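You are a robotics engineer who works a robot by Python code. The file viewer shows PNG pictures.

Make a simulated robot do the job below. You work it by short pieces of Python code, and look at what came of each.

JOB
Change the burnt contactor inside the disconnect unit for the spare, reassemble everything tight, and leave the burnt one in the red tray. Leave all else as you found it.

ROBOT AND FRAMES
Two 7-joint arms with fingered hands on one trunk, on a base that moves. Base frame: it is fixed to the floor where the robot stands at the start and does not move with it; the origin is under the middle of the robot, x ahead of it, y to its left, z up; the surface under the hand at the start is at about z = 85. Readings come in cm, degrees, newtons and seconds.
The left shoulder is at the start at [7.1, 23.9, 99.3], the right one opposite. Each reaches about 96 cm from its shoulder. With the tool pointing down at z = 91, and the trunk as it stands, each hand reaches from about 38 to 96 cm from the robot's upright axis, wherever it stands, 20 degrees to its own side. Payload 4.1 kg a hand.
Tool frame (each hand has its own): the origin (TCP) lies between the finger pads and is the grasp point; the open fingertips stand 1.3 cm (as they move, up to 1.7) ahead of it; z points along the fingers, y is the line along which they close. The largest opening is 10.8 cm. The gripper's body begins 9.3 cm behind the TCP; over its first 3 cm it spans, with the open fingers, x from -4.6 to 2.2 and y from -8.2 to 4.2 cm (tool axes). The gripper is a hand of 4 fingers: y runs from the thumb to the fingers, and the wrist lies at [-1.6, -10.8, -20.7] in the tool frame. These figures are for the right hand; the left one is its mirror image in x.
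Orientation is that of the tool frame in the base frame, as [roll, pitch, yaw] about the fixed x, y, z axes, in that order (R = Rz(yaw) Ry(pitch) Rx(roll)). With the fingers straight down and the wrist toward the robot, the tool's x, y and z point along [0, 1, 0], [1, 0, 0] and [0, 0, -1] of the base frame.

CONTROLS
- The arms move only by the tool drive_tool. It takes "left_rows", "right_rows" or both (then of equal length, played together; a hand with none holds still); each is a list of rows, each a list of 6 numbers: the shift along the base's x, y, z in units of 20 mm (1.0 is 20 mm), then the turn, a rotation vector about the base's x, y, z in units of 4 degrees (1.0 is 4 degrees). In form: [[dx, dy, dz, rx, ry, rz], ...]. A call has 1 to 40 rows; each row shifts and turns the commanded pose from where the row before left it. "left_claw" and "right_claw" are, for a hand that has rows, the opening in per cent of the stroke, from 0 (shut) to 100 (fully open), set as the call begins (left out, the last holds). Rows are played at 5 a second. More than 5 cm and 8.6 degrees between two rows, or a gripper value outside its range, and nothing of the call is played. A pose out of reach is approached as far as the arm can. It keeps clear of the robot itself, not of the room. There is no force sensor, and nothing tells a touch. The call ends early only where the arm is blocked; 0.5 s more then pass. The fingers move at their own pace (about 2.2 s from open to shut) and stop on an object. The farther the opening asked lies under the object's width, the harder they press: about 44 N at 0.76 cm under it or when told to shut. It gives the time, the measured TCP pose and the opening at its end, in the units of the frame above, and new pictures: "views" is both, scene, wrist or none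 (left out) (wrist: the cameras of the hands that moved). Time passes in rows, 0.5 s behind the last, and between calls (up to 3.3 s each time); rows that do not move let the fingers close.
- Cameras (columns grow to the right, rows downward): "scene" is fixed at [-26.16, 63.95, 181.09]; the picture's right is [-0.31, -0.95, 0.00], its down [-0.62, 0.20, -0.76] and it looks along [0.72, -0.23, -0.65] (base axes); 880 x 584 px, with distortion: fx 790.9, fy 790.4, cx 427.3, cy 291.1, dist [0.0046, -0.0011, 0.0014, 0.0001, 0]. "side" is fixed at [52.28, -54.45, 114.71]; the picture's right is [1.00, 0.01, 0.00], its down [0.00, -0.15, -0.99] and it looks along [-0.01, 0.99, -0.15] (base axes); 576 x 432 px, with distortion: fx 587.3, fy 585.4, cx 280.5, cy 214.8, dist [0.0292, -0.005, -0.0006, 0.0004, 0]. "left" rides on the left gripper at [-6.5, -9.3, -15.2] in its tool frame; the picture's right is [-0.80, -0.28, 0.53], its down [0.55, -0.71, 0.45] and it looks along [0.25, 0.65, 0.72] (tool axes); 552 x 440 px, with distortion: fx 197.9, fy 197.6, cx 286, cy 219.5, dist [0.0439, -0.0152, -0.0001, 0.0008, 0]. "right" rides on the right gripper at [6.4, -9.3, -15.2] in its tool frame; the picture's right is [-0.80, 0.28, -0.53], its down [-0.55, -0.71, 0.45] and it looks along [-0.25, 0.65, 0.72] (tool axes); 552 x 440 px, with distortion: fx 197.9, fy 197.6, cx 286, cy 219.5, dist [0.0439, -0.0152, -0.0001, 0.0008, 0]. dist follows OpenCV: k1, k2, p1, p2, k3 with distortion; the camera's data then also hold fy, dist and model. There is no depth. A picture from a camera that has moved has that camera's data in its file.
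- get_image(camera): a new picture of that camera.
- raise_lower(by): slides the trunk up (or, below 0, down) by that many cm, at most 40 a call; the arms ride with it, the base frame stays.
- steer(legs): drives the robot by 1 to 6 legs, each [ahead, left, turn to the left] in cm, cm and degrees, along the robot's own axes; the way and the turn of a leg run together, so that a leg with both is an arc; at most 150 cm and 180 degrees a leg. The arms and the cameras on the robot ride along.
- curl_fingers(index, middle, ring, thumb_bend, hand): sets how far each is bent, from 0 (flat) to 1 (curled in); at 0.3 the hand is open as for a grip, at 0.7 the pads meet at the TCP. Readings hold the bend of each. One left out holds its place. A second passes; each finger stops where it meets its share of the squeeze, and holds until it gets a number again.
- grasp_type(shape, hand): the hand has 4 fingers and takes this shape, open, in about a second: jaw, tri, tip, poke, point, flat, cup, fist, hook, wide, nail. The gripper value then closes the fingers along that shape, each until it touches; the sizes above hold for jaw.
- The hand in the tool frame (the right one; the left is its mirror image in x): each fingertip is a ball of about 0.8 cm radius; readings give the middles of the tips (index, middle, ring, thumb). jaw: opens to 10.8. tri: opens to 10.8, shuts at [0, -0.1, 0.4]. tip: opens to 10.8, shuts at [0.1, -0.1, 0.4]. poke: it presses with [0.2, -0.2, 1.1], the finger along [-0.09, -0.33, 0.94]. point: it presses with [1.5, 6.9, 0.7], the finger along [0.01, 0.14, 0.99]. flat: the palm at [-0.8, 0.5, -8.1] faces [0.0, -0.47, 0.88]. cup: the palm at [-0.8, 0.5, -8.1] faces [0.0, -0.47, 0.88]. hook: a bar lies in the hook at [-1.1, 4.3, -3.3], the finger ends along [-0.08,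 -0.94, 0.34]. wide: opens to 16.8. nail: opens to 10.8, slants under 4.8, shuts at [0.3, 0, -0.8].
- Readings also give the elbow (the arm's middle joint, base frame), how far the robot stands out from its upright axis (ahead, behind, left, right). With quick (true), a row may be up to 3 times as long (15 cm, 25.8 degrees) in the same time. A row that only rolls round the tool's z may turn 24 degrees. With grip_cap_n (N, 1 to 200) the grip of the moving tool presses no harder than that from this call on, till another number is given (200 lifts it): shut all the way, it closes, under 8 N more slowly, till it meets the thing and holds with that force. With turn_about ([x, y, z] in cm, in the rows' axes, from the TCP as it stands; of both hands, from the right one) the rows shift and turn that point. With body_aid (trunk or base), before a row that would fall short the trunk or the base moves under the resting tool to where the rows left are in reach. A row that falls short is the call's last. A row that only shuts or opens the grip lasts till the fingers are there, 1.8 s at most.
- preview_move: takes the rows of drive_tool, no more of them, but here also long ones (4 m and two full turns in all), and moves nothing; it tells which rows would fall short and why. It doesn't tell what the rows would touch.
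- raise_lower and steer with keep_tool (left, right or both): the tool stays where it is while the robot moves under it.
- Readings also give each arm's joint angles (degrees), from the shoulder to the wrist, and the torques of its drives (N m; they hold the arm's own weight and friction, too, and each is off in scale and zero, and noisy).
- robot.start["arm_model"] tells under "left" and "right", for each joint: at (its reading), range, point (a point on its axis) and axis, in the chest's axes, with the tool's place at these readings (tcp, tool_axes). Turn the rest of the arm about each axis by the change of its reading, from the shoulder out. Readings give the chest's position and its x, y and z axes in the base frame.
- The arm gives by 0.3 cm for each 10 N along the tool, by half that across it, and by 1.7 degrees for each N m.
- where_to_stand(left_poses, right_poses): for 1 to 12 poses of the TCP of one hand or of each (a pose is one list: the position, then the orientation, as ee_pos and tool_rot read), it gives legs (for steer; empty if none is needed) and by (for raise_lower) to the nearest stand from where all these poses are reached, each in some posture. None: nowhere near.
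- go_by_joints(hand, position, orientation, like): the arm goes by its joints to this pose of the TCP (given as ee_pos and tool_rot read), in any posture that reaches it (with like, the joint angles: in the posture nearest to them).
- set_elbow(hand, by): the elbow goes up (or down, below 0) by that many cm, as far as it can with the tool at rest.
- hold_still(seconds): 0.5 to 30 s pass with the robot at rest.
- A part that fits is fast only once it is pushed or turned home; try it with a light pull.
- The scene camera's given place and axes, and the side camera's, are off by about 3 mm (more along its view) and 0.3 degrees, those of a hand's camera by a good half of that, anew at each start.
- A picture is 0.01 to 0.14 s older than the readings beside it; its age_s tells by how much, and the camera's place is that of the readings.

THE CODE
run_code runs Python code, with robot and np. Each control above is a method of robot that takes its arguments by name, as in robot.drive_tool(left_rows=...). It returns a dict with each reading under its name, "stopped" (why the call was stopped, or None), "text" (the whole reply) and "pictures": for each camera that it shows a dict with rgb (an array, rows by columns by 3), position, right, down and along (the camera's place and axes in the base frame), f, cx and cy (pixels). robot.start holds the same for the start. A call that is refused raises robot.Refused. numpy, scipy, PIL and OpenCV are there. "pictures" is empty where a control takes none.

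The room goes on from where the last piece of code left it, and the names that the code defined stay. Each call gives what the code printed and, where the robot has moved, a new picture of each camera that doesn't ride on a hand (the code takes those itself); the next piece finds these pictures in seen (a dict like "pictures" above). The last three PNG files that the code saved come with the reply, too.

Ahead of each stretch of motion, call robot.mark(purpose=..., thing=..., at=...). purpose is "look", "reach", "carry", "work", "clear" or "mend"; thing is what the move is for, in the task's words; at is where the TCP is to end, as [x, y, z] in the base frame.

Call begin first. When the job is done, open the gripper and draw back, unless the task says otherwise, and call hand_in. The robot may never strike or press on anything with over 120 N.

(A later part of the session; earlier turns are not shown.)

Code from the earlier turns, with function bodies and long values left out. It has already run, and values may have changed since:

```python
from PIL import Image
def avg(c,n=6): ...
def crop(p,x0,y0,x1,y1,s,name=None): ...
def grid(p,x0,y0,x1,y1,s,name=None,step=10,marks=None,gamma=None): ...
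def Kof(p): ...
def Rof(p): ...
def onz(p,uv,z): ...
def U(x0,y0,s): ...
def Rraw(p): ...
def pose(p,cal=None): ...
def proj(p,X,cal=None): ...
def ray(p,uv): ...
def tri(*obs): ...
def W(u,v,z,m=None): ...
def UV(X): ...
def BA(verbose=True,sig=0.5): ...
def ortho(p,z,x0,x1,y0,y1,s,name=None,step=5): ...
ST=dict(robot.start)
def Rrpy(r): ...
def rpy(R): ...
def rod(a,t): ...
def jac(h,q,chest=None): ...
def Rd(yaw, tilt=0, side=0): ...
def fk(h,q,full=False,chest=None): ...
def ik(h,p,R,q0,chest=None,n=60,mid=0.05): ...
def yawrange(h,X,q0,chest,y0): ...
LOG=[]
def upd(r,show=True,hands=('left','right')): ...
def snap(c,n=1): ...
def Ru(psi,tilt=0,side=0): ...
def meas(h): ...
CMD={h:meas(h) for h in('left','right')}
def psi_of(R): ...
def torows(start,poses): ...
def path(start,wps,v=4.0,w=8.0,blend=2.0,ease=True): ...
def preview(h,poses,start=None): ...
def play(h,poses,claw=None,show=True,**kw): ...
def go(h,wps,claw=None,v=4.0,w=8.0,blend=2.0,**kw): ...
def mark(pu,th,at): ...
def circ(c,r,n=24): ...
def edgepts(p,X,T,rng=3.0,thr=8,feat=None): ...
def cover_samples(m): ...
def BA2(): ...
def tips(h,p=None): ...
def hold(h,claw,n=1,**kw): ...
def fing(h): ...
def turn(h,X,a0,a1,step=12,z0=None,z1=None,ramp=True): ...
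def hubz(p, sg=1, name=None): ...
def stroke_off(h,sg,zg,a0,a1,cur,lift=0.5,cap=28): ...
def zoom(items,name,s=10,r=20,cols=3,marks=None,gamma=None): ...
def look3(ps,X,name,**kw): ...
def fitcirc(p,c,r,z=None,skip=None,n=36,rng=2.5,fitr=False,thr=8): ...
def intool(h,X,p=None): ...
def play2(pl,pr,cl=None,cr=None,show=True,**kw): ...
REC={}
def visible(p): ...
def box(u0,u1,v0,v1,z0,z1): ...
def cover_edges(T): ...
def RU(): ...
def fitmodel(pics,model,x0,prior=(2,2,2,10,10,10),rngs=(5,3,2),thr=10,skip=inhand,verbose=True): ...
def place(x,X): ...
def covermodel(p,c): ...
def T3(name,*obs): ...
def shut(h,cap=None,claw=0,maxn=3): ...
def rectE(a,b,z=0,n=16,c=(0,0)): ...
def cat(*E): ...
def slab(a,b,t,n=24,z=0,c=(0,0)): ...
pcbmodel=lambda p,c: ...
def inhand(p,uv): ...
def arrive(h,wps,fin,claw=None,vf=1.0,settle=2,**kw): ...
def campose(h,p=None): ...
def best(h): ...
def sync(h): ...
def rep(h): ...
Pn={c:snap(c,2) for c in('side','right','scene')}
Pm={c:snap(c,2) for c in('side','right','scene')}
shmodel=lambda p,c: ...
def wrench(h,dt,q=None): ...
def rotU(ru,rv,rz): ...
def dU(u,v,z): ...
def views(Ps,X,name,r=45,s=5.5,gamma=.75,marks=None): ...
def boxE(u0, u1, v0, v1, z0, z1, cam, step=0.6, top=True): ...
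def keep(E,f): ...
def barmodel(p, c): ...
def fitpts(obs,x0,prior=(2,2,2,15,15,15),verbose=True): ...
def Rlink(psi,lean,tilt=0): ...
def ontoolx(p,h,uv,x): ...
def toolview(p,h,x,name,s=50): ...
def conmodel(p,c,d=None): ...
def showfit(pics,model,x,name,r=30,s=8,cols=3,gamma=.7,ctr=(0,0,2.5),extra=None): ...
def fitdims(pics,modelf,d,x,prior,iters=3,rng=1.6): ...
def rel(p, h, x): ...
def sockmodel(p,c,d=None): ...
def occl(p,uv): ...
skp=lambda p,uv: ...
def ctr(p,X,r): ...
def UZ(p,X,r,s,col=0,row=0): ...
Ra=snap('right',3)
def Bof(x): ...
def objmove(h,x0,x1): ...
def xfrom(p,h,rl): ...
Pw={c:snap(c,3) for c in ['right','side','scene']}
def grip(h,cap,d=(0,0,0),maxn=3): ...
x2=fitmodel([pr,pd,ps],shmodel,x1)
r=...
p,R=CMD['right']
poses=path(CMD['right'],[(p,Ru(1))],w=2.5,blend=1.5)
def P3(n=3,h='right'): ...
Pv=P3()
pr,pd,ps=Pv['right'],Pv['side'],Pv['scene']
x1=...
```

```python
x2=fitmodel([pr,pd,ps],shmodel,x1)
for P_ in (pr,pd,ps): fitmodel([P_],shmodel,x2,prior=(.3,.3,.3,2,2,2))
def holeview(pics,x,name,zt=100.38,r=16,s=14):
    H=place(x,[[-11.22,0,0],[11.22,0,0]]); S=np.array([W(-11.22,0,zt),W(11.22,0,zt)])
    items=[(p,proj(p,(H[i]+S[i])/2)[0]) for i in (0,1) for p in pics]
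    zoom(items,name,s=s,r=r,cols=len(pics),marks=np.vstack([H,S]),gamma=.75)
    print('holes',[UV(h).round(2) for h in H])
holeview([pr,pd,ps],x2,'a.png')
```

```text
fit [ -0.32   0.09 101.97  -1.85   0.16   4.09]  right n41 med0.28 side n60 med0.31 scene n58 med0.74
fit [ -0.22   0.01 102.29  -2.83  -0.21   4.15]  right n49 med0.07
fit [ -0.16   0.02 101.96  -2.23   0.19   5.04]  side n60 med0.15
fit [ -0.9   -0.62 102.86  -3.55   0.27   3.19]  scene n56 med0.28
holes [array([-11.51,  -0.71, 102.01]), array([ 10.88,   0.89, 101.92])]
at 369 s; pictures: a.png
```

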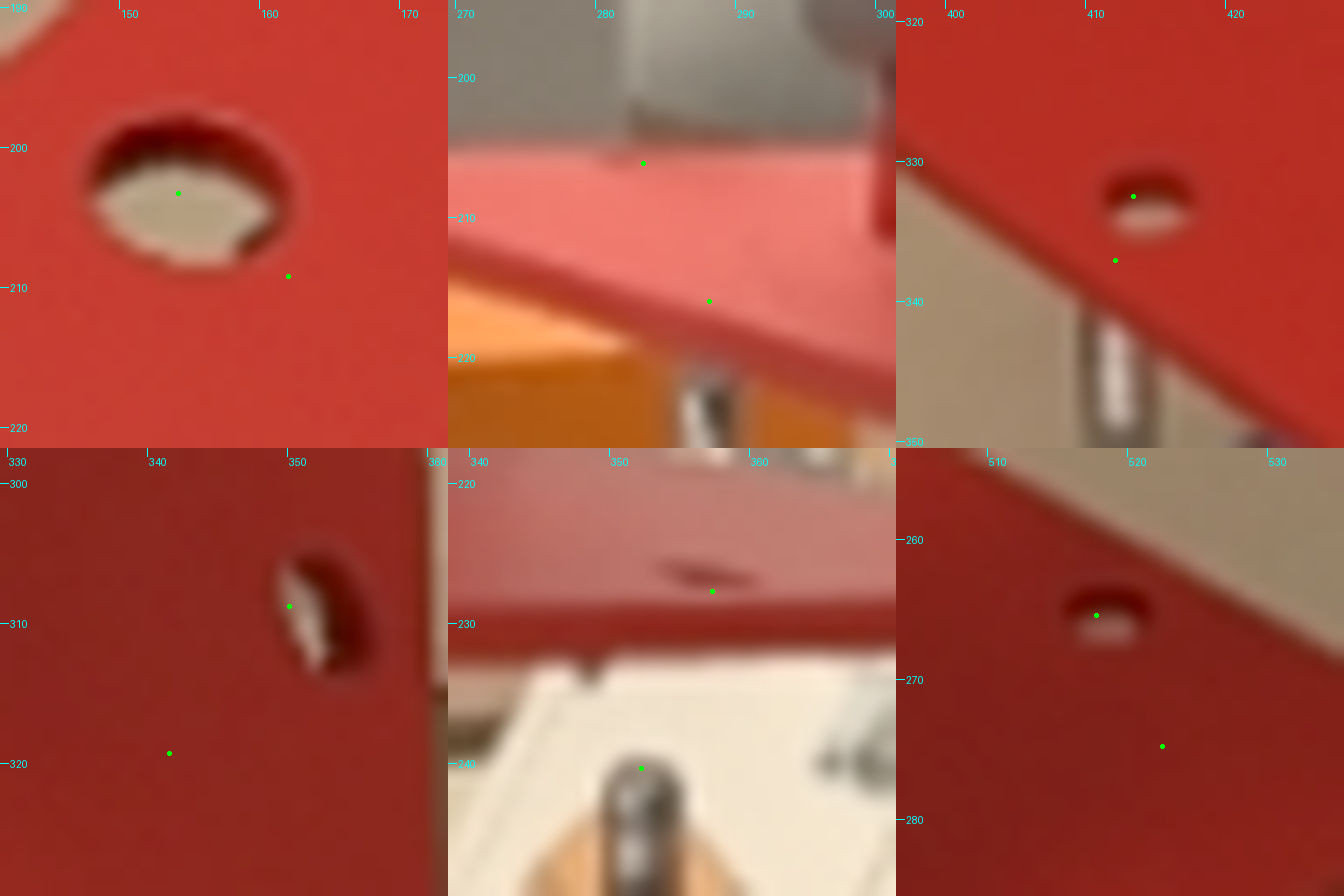

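```python
def holepix(pics,x,pts,zt=100.38,r=16,s=14):
    H=place(x,[[-11.22,0,0],[11.22,0,0]]); S=np.array([W(-11.22,0,zt),W(11.22,0,zt)]); out=[]
    for i in (0,1):
        ob=[]
        for j,p in enumerate(pics):
            if pts[i][j] is not None: ob.append((p,UZ(p,(H[i]+S[i])/2,r,s,j,i)(*pts[i][j])))
        out.append(T3('hole%d'%i,*ob))
    return out
hl,hr=holepix([pr,pd,ps],x2,[[(190,192),(630,158),(1148,205)],[(327,612),(706,576),(1107,616)]])
c=(hl+hr)/2; dd=hr-hl
xh=np.r_[c,-2.3,-np.degrees(dd[2]/22.44),np.degrees(dd[1]/22.44)]; print(xh, np.linalg.norm(dd))
```

```text
hole0 [-11.45  -0.76 102.07] [(-0.5, 0.6), (0.8, 0.1), (-0.4, -0.9)]
hole1 [ 10.97   0.81 102.11] [(-0.8, 0.5), (0.3, -0.2), (0.1, -0.9)]
[ -0.24   0.02 102.09  -2.3   -0.11   4.02] 22.46703941935763
at 369 s; pictures: none, as the robot has not moved
```

```python
T=objmove('right',xh,[0,0,101.1,-0.5,0,0])
poses=path(CMD['right'],[T],v=0.4,w=1.5,blend=1)
play('right',poses+[poses[-1]]); fing('right')
Pv=P3(); pr,pd,ps=Pv['right'],Pv['side'],Pv['scene']
x2=fitmodel([pr,pd,ps],shmodel,[0,0,101.1,-0.5,0,0])
holeview([pr,pd,ps],x2,'a.png')
```

```text
right t 370.3 uv [  0.23   0.08 102.56] psi -2.8 err [-0.13 -0.04  0.24] rerr [ 0.02 -0.06  0.24] w 0.66 q [ 114.   28.  -96.   97. -107.   71.  -78.]
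 tips [[0.88, 1.05, 0.59], [-0.86, 1.09, 0.41], [-2.71, -0.47, -7.04], [0.0, -1.24, 0.28]] bend [0.67, 0.67, 1.0, 0.66] tq [21.53, 9.54, 9.29, -4.12, -0.58, 0.42, -0.23]
fit [  0.02   0.08 100.9   -0.64   0.05  -0.17]  right n47 med0.37 side n43 med0.23 scene n53 med0.69
holes [array([-11.2 ,   0.11, 100.91]), array([ 11.24,   0.04, 100.89])]
at 370 s; pictures: scene, side, a.png
```

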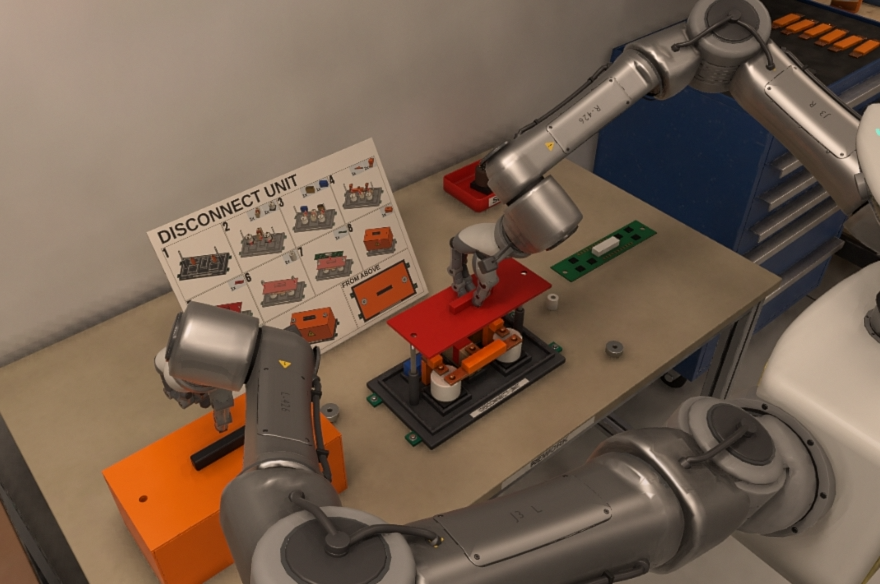

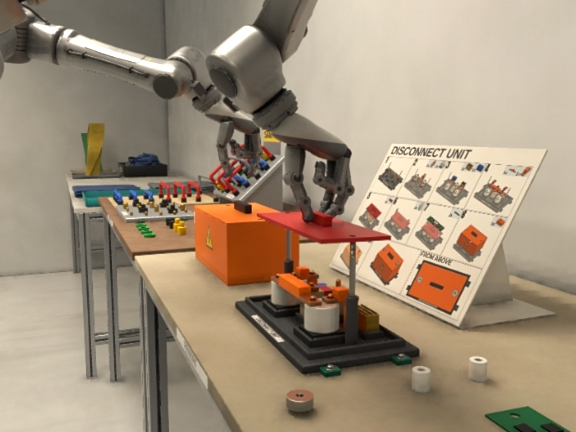

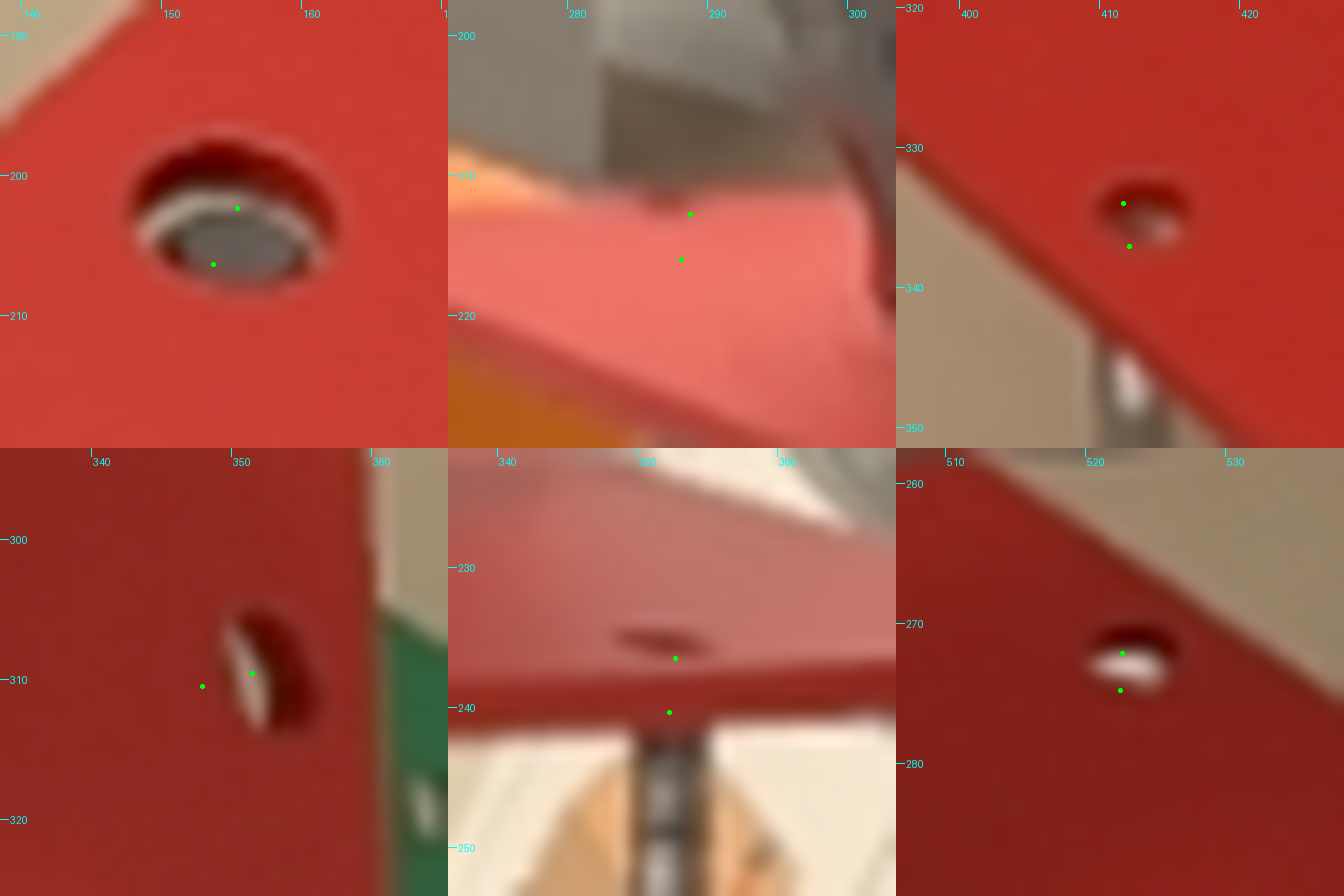

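```python
hl,hr=holepix([pr,pd,ps],x2,[[(235,214),(665,203),(1144,212)],[(270,671),(664,641),(1135,656)]])
H=place(x2,[[-11.22,0,0],[11.22,0,0]]); S=np.array([W(-11.22,0,100.38),W(11.22,0,100.38)])
f=UZ(pr,(H[0]+S[0])/2,16,14,0,0)
print('stud top L in hand cam',UV(onz(pr,f(241,247),100.38)), 'hole L in hand cam', [UV(onz(pr,f(235,214),z)).round(2) for z in (100.9,101.0,101.1)])
# studs in side / scene from the clear pictures
look3([Pw['side'],Pw['scene']],W(-11.22,0,100),'a.png',r=14,s=14,marks=np.array([W(-11.22,0,z) for z in (100.38,99.5,98.5)]),cols=2,gamma=.75)
look3([Pw['side'],Pw['scene']],W(11.22,0,100),'b.png',r=14,s=14,marks=np.array([W(11.22,0,z) for z in (100.38,99.5,98.5)]),cols=2,gamma=.75)
```

```text
hole0 [-11.14  -0.09 101.06] [(-0.5, 0.6), (0.8, -0.0), (-0.3, -0.8)]
hole1 [ 11.21  -0.04 101.05] [(-0.3, 0.6), (0.2, 0.0), (-0.5, -0.6)]
stud top L in hand cam [-11.18   0.19 100.38] hole L in hand cam [array([-11.19,   0.07, 100.9 ]), array([-11.16,   0.02, 101.  ]), array([-11.13,  -0.04, 101.1 ])]
at 370 s; pictures: a.png, b.png
```

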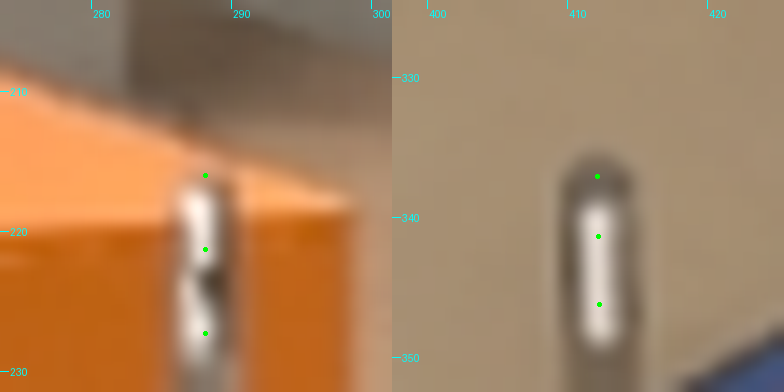

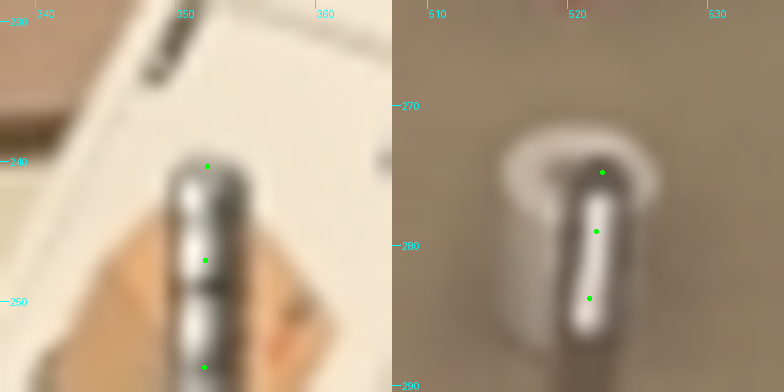

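```python
tq_free=np.array(ST['right_joint torques'])
p,R=CMD['right']; R2=rotU(0,0,-0.23)@R; p2=p+dU(-0.04,0.11,0)
poses=[(p2+dU(0,0,-z),R2) for z in (0.05,0.2,0.45,0.75,1.1,1.5,1.9,2.3)]
play('right',poses); fing('right')
print('F',wrench('right',np.array(ST['right_joint torques'])-tq_free)[:2])
Pv=P3(); pr,pd,ps=Pv['right'],Pv['side'],Pv['scene']
x2=fitmodel([pr,pd,ps],shmodel,[0,0,98.7,-0.5,0,0])
holeview([pr,pd,ps],x2,'a.png',zt=x2[2]+0.5)
```

```text
right t 372.4 uv [  0.24   0.22 100.49] psi -2.8 err [-0.08 -0.01  0.48] rerr [0.09 0.   0.45] w 0.67 q [ 112.   27.  -97.   97. -109.   70.  -77.]
 tips [[0.88, 1.05, 0.59], [-1.01, 0.99, 0.4], [-2.71, -0.47, -7.04], [0.0, -1.24, 0.28]] bend [0.67, 0.67, 1.0, 0.66] tq [19.09, 7.36, 7.9, -4.37, -0.38, 0.33, -0.21]
F (array([-1.24,  1.3 , -5.59]), array([-0.03, -0.07, -0.08]))
fit [ 0.07  0.16 99.   -1.89 -0.22 -0.77]  right n53 med0.41 side n56 med0.97 scene n55 med0.46
holes [array([-11.14,   0.31,  98.95]), array([11.29,  0.01, 99.04])]
at 372 s; pictures: scene, side, a.png
```

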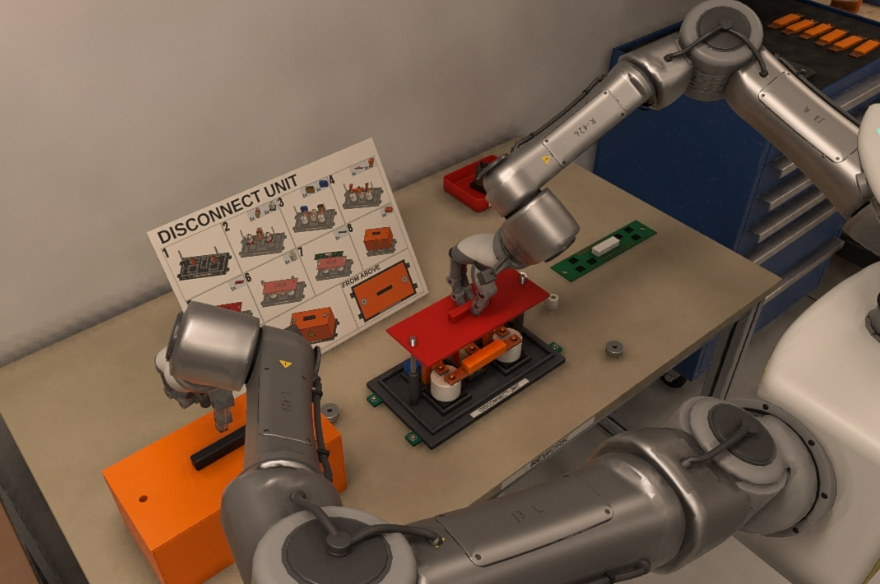

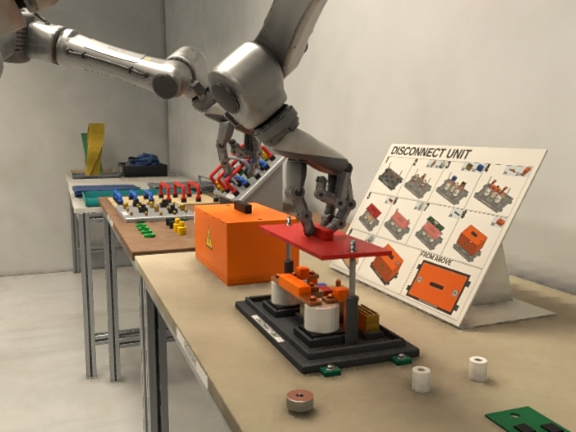

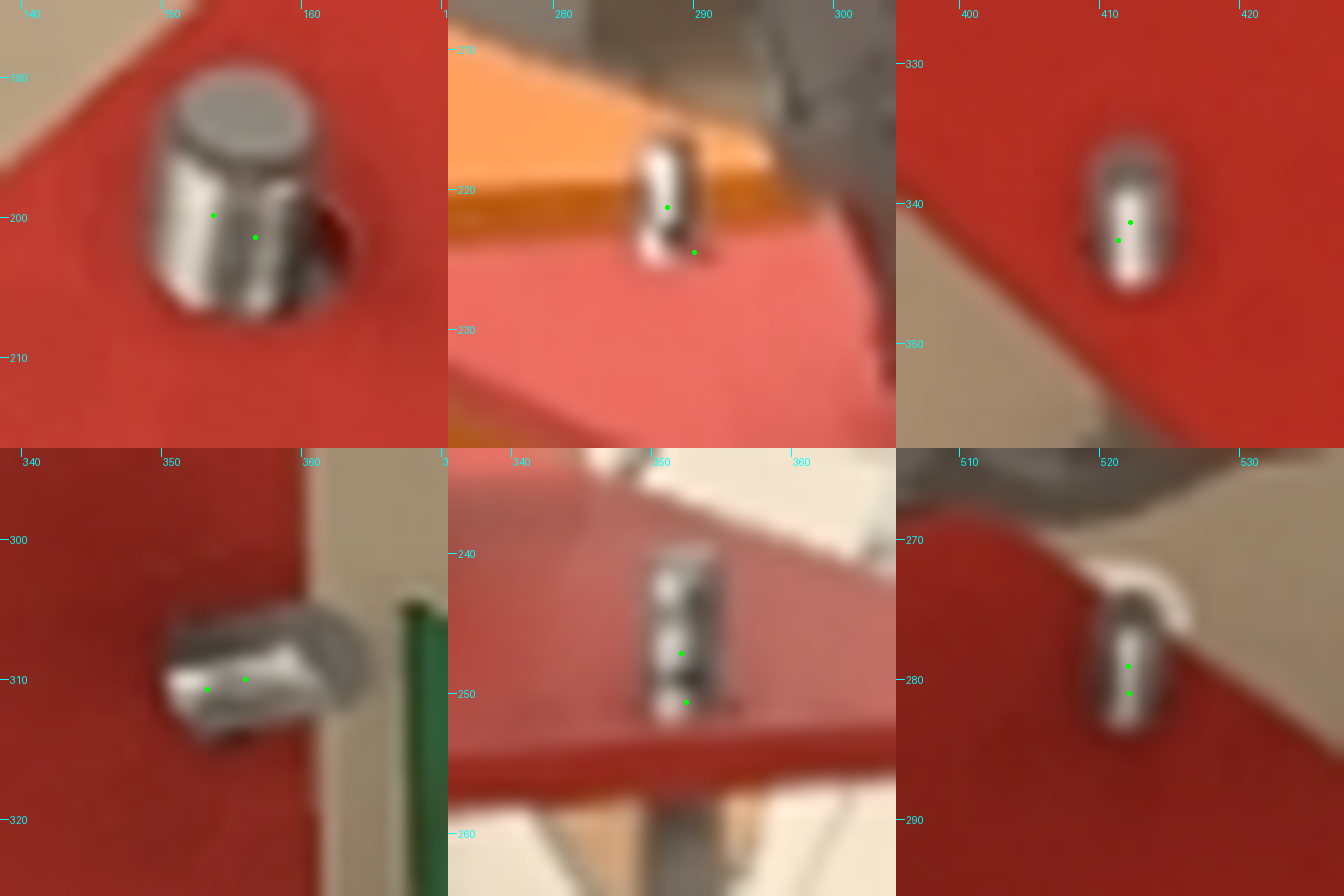

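```python
p,R=CMD['right']; R2=rotU(0.5,0,0.2)@R; p2=p+dU(-0.05,-0.1,0)
poses=[(p2+dU(0,0,-z),R2) for z in (0.2,0.7,1.3,1.9,2.5,3.0)]
play('right',poses); fing('right')
print('F',wrench('right',np.array(ST['right_joint torques'])-tq_free)[:2])
Pv=P3(); pr,pd,ps=Pv['right'],Pv['side'],Pv['scene']
x2=fitmodel([pr,pd,ps],shmodel,[0,0,95.9,-1,0,0])
holeview([pr,pd,ps],x2,'a.png',zt=x2[2]+0.5)
```

```text
right t 374.1 uv [ 0.11  0.09 97.3 ] psi -2.6 err [-0.16 -0.04  0.29] rerr [ 0.16 -0.17  0.44] w 0.68 q [ 110.   25.  -99.   98. -113.   70.  -73.]
 tips [[0.88, 1.05, 0.59], [-1.01, 0.99, 0.4], [-2.71, -0.47, -7.04], [0.0, -1.24, 0.28]] bend [0.67, 0.68, 1.0, 0.66] tq [21.26, 8.28, 9.44, -3.58, -0.54, 0.58, -0.12]
F (array([-0.22, -0.94, -0.47]), array([ 0.11, -0.01, -0.13]))
fit [-0.09 -0.02 95.86 -2.14 -1.37 -1.03]  right n48 med0.65 side n52 med0.19 scene n58 med0.40
holes [array([-11.31,   0.17,  95.59]), array([11.12, -0.22, 96.14])]
at 374 s; pictures: scene, side, a.png
```

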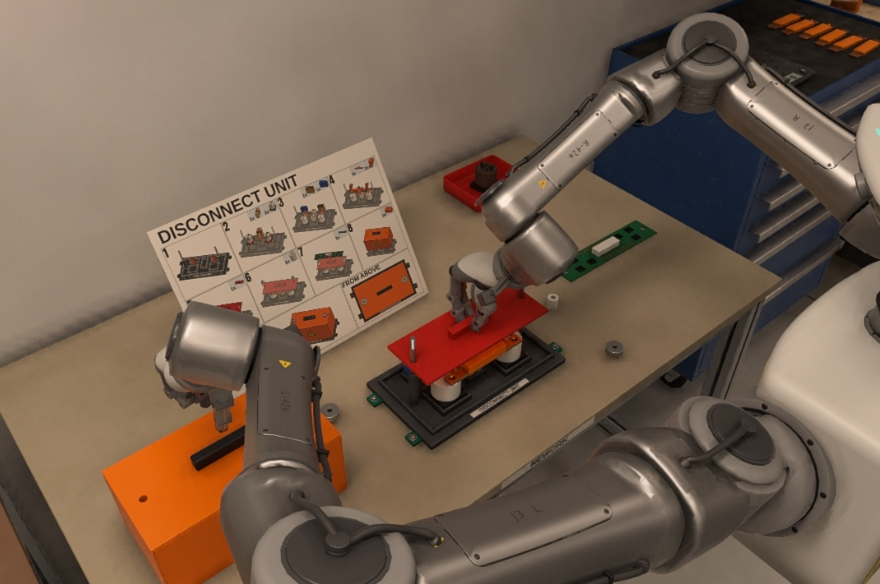

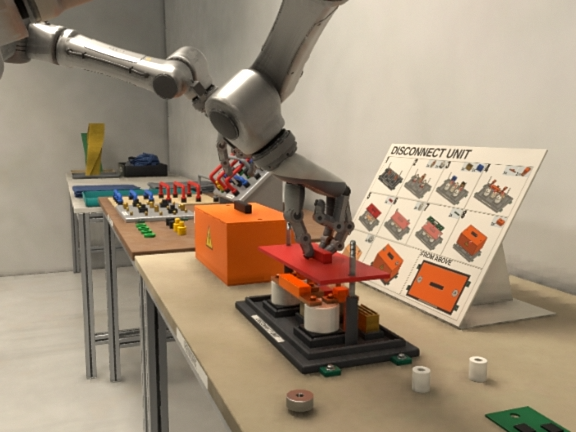

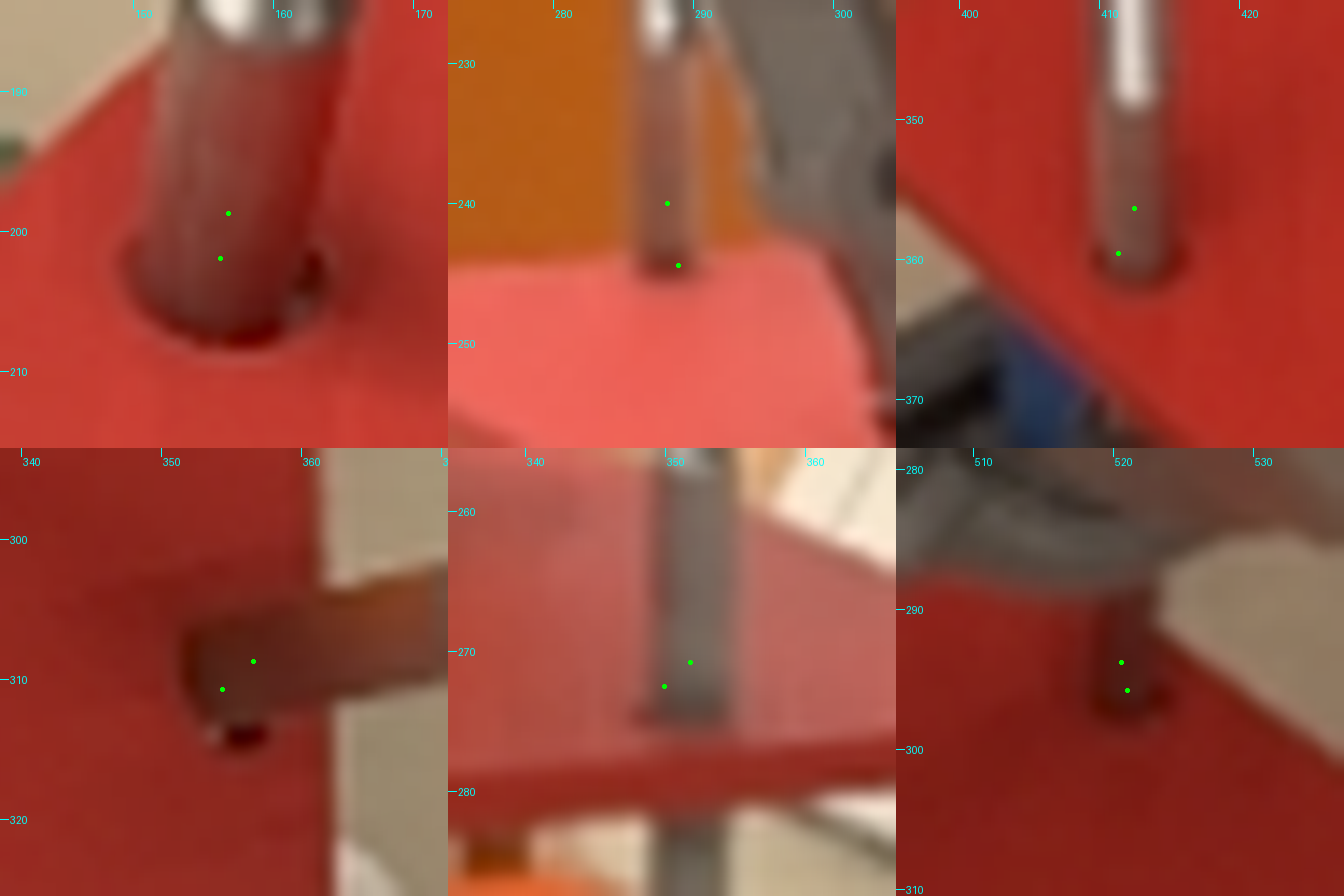

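```python
p,R=CMD['right']; R2=rotU(0.8,0.7,0.3)@R; p2=p+dU(0.06,0.03,0)
poses=[(p2+dU(0,0,-z),R2) for z in (0.3,0.9,1.45,1.85,2.1,2.25)]
play('right',poses); fing('right')
print('F',wrench('right',np.array(ST['right_joint torques'])-tq_free)[:2])
Pv=P3(); pr,pd,ps=Pv['right'],Pv['side'],Pv['scene']
x2=fitmodel([pr,pd,ps],shmodel,[0,0,93.6,-1,0,0])
views([{'a':pd,'b':ps},{'a':REC['sh_on'][1]['side'],'b':REC['sh_on'][1]['scene']}],W(0,0,93.6),'a.png',r=90,s=4)
```

```text
right t 375.8 uv [ 0.22  0.15 95.21] psi -2.8 err [-0.1  -0.    0.45] rerr [0.1  0.01 0.01] w 0.74 q [ 108.   24. -100.   98. -116.   69.  -70.]
 tips [[1.09, 0.94, 0.36], [-0.85, 1.12, 0.4], [-2.71, -0.47, -7.04], [0.05, -1.41, 0.29]] bend [0.68, 0.67, 1.0, 0.65] tq [19.84, 7.11, 8.42, -3.44, -0.41, 0.31, -0.2]
F (array([-1.1 , -0.29, -4.31]), array([ 0.09, -0.05, -0.08]))
fit [-0.01  0.09 93.53  0.34  0.36  0.4 ]  right n39 med0.35 side n44 med0.28 scene n56 med0.48
at 376 s; pictures: scene, side, a.png
```

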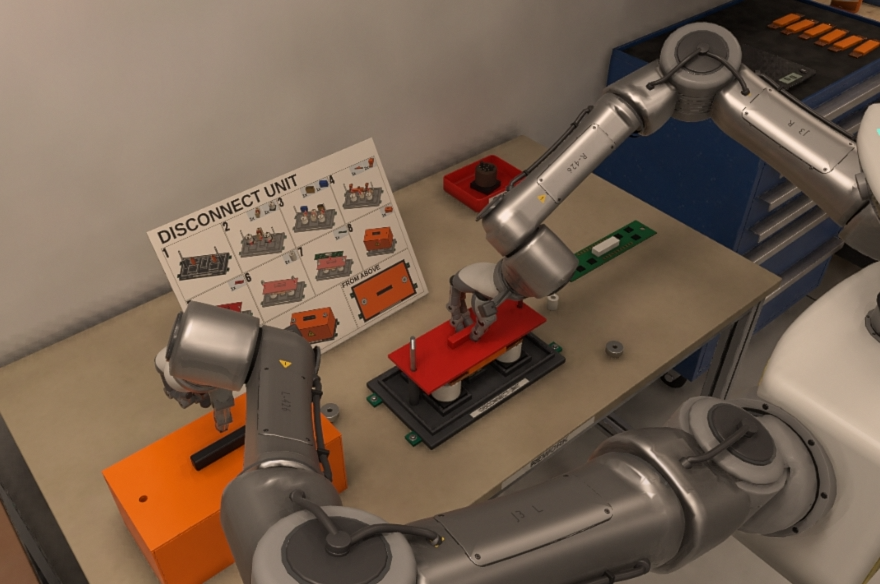

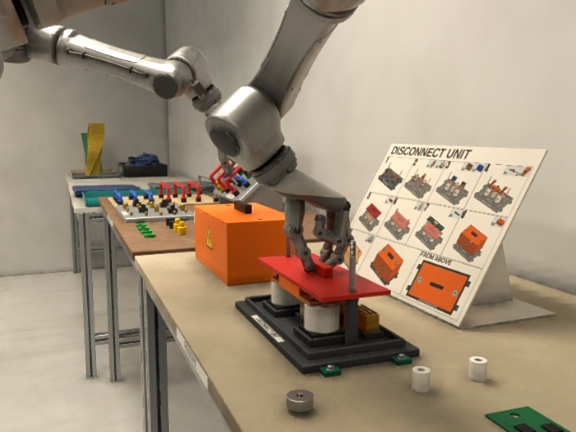

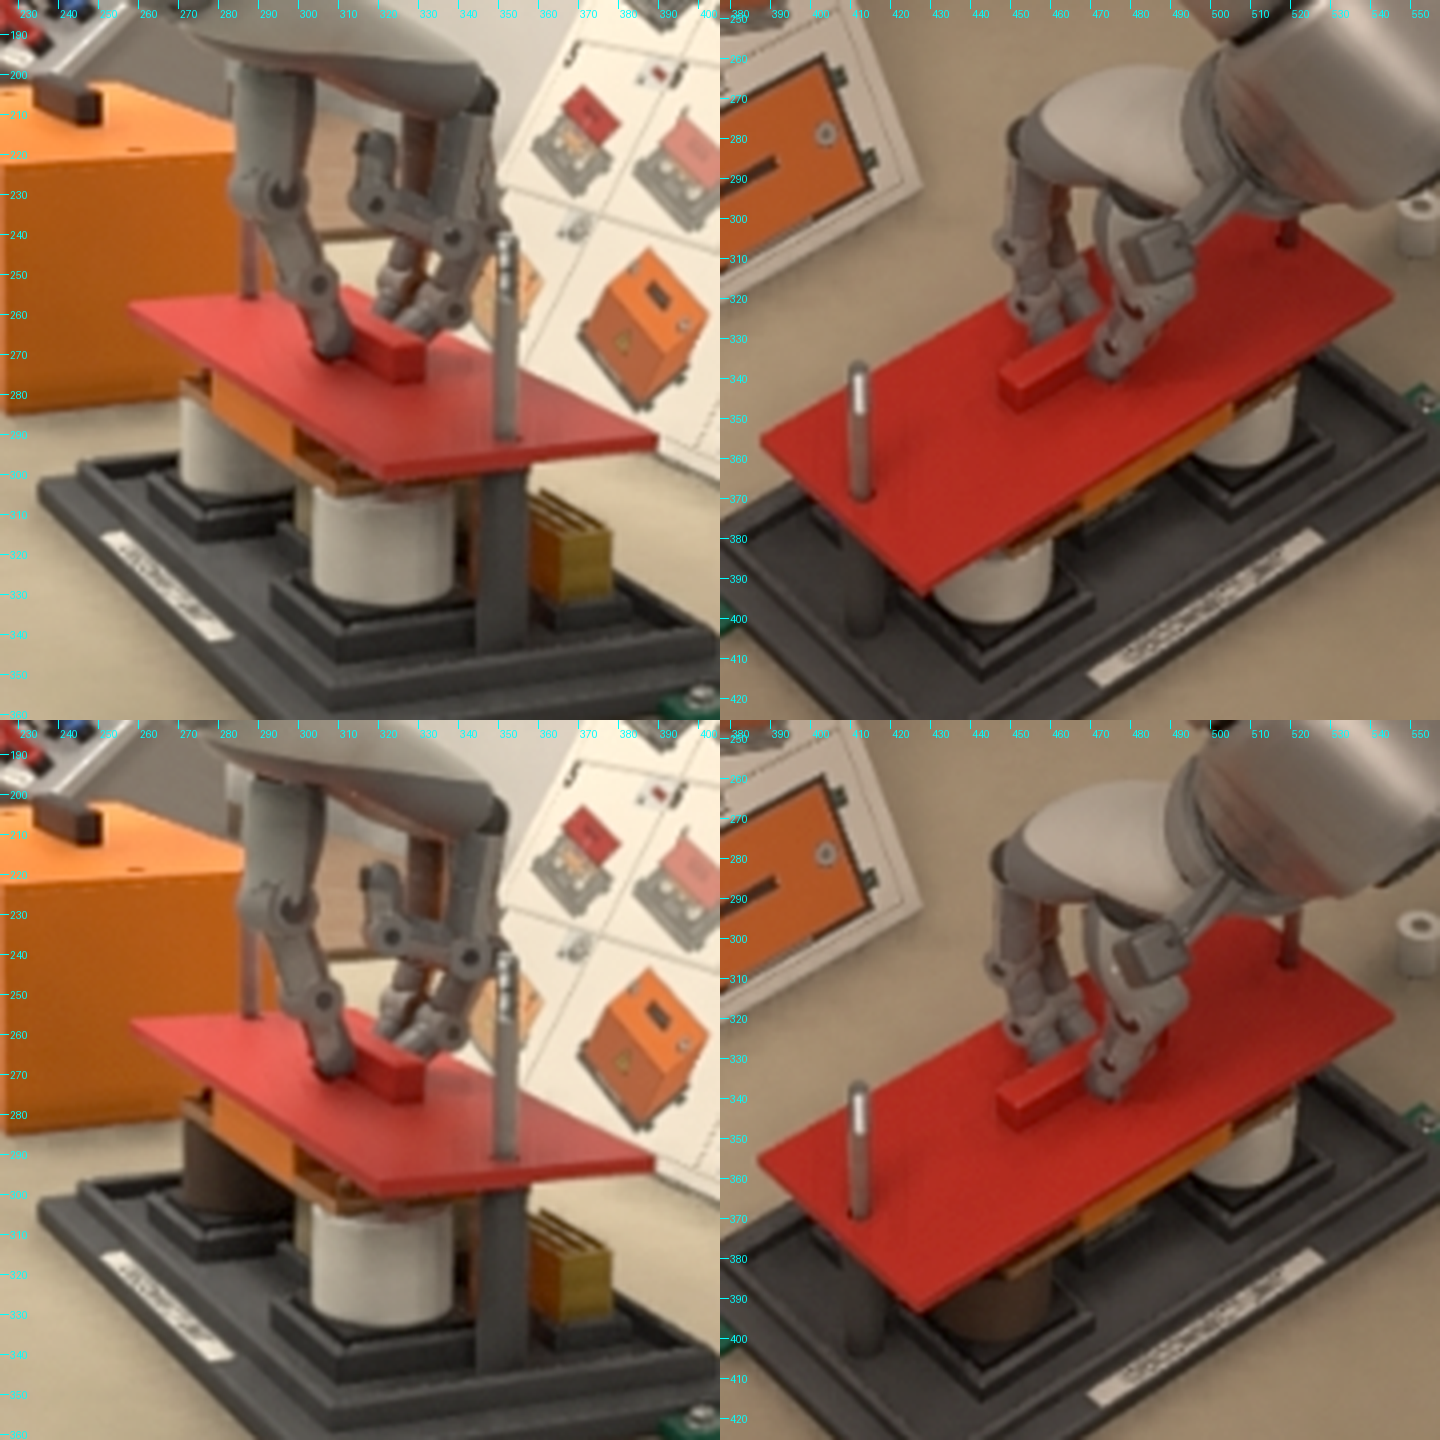

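```python
SP1=W(22.8,3.0,87.45); SP2=W(22.65,11.0,87.45)
items=[(P_,proj(P_,X)[0]) for X in (SP1,SP2) for P_ in (Pw['side'],Pw['scene'],Ra)]
zoom(items,'a.png',r=16,s=14,cols=3,marks=np.array([SP1,SP2]),gamma=.9)
```

```text
at 376 s; pictures: a.png
```

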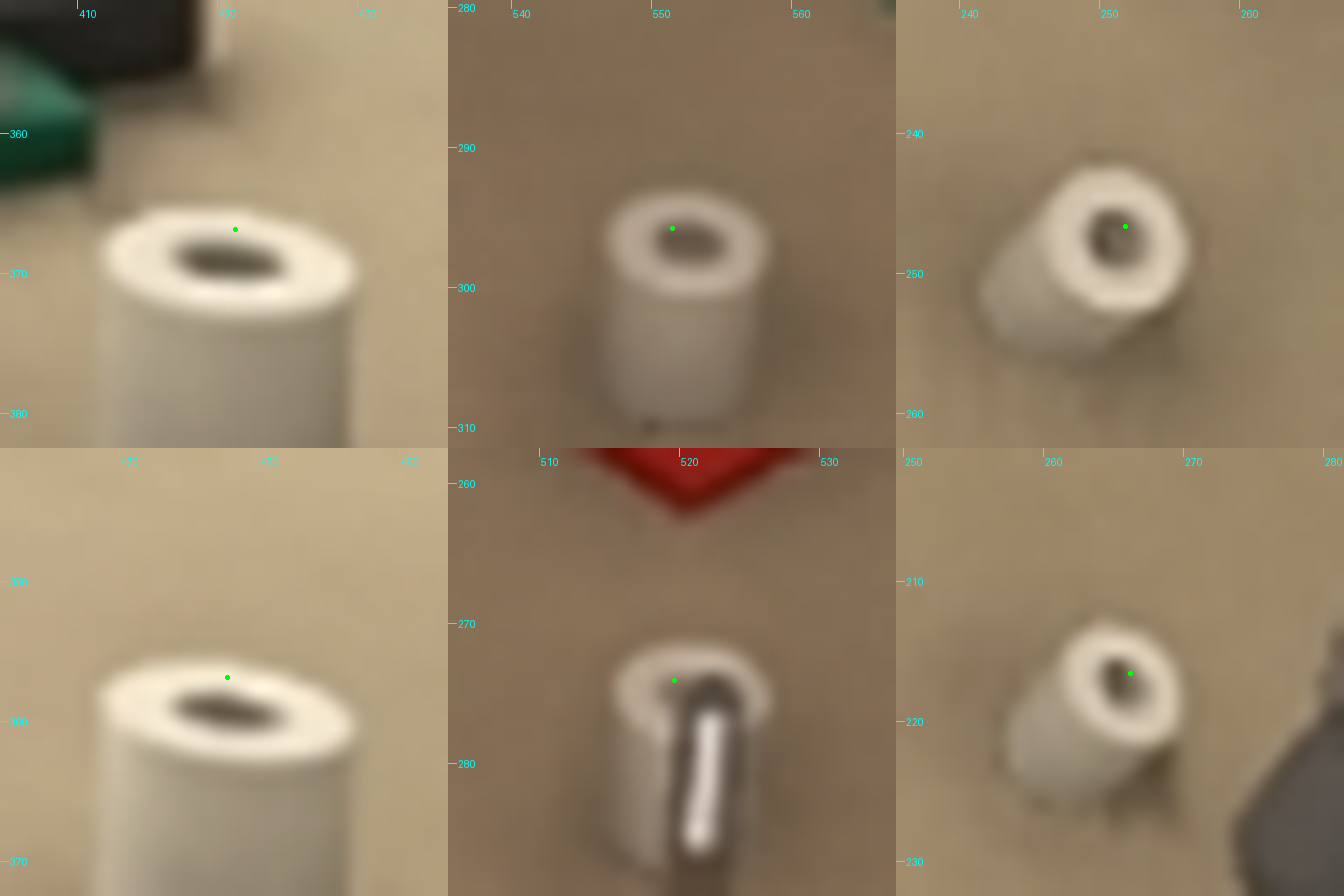

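```python
ps3=(Pw['side'],Pw['scene'],Ra)
s1=T3('sp1',*[(P_,UZ(P_,SP1,16,14,j,0)(*q)) for j,(P_,q) in enumerate(zip(ps3,[(229,261),(688,242),(1117,239)]))])
s2=T3('sp2',*[(P_,UZ(P_,SP2,16,14,j,1)(*q)) for j,(P_,q) in enumerate(zip(ps3,[(228,712),(692,692),(1122,683)]))])
mark('clear','red shield',W(0.2,0.15,103))
p,R=CMD['right']; g=UV(p)
play('right',[(p+dU(0,0,0.15),R)]*3,claw=30,show=False); fing('right')
G=W(s1[0],s1[1]+0.15,86.85); gg=UV(G)
mark('reach','right spacer',G)
wps=[(W(g[0],g[1],98),R,2),(W(g[0]+0.5,g[1],104),Ru(0),3.5),(W(16,2,104.3),Ru(0),4),(W(gg[0]-0.3,gg[1],100),Ru(0),3.5),(W(gg[0],gg[1],89.8),Ru(0),2.8)]
poses=path(CMD['right'],wps,blend=1.5)
for p_,R_ in poses: print(UV(p_).round(1), end=' ')
ok=arrive('right',wps,None,claw=38,settle=2,blend=1.5)
Pv=P3(); pr,pd,ps=Pv['right'],Pv['side'],Pv['scene']
print(UV(campose('right',pr)[0]))
x2=fitmodel([pd,ps],shmodel,[0,0,93.6,0,0,0])
look3([pr,pd,ps],W(*s1),'a.png',r=40,s=6,gamma=.85,marks=np.vstack([circ(W(*s1),1.0,12),W(*s1)]))
```

```text
sp1 [22.89  2.87 87.24] [(-0.1, -0.1), (-0.4, 0.1), (0.3, 0.3)]
sp2 [22.78 10.9  87.22] [(-0.1, -0.1), (-0.5, 0.1), (0.4, 0.5)]
 tips [[1.05, 2.41, 0.5], [-0.88, 2.33, 0.41], [-2.71, -0.76, -6.34], [-0.2, -2.78, 0.31]] bend [0.58, 0.58, 0.97, 0.55] tq [21.28, 7.49, 8.64, -3.34, -0.35, 0.57, -0.2]
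[ 0.3  0.2 95.5] [ 0.3  0.2 97.4] [  0.5   0.2 100.2] [  1.3   0.2 103.1] [  4.1   0.6 104.1] [  7.8   1.  104.1] [ 11.8   1.5 104.2] [ 15.4   1.9 104. ] [ 18.5   2.4 102.7] [ 21.2   2.8 100.9] [22.6  3.  98.6] [22.7  3.  95.9] [22.8  3.  93.2] [22.9  3.  90.7] [22.9  3.  89.8] right t 380.7 uv [22.99  3.04 90.11] psi 0.4 err [0.1  0.02 0.31] rerr [0.03 0.05 0.38] w 4.13 q [  97.   54. -106.  110. -126.   55.  -86.]
[23.02  3.03 90.11]
fit [-0.12 -0.   93.8  -2.49 -0.49 -0.33]  side n60 med0.11 scene n59 med0.16
at 381 s; pictures: scene, side, a.png
```

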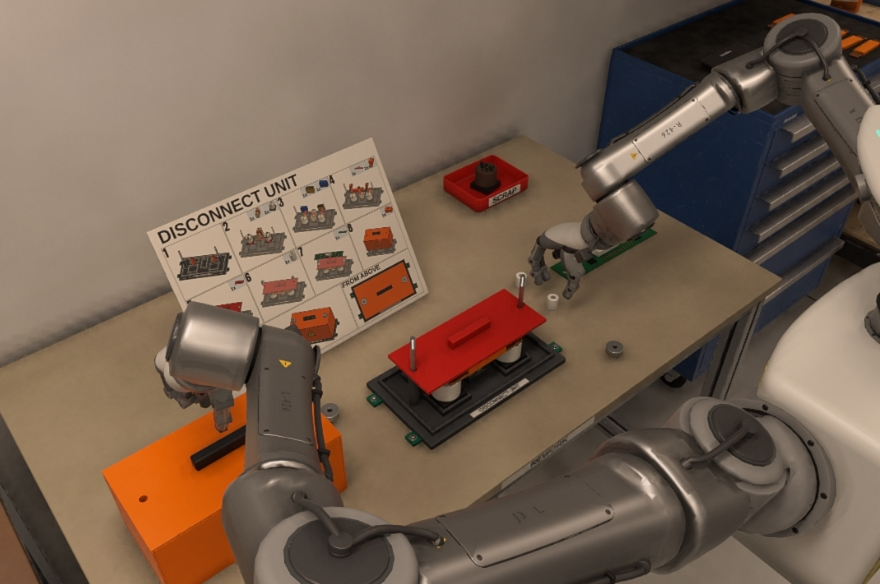

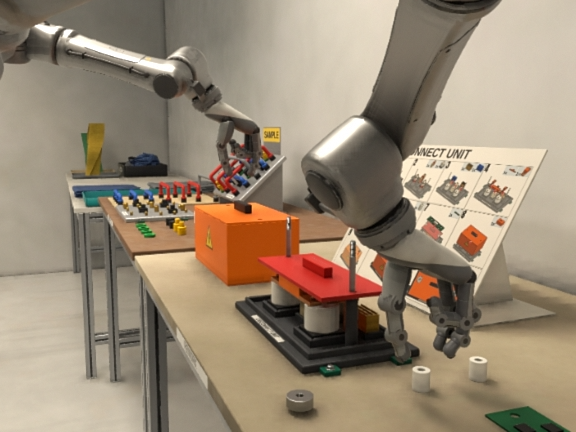

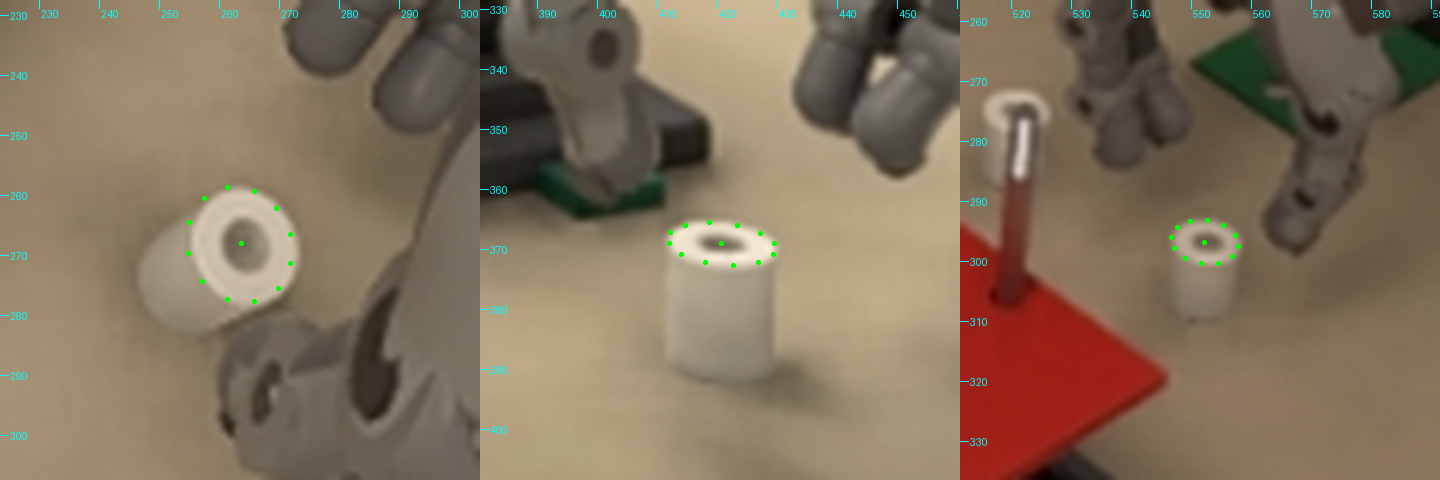

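```python
print(Pn.keys(),Pm.keys())
for P_ in (Pn,Pm,Pv):
    try: fitmodel([P_['side'],P_['scene']],shmodel,[0,0,93.6,0,0,0])
    except Exception as e: print(e)
views([{'a':pd,'b':ps},{'a':Pm['side'],'b':Pm['scene']}],W(0,0,93.6),'a.png',r=85,s=4.5)
```

```text
dict_keys(['side', 'right', 'scene']) dict_keys(['side', 'right', 'scene'])
fit [-0.13 -0.02 93.8  -2.48 -0.46 -0.56]  side n60 med0.12 scene n59 med0.14
fit [-0.13 -0.03 93.8  -2.45 -0.42 -0.62]  side n52 med0.14 scene n57 med0.22
fit [-0.12 -0.   93.8  -2.49 -0.49 -0.33]  side n60 med0.11 scene n59 med0.16
at 381 s; pictures: a.png
```

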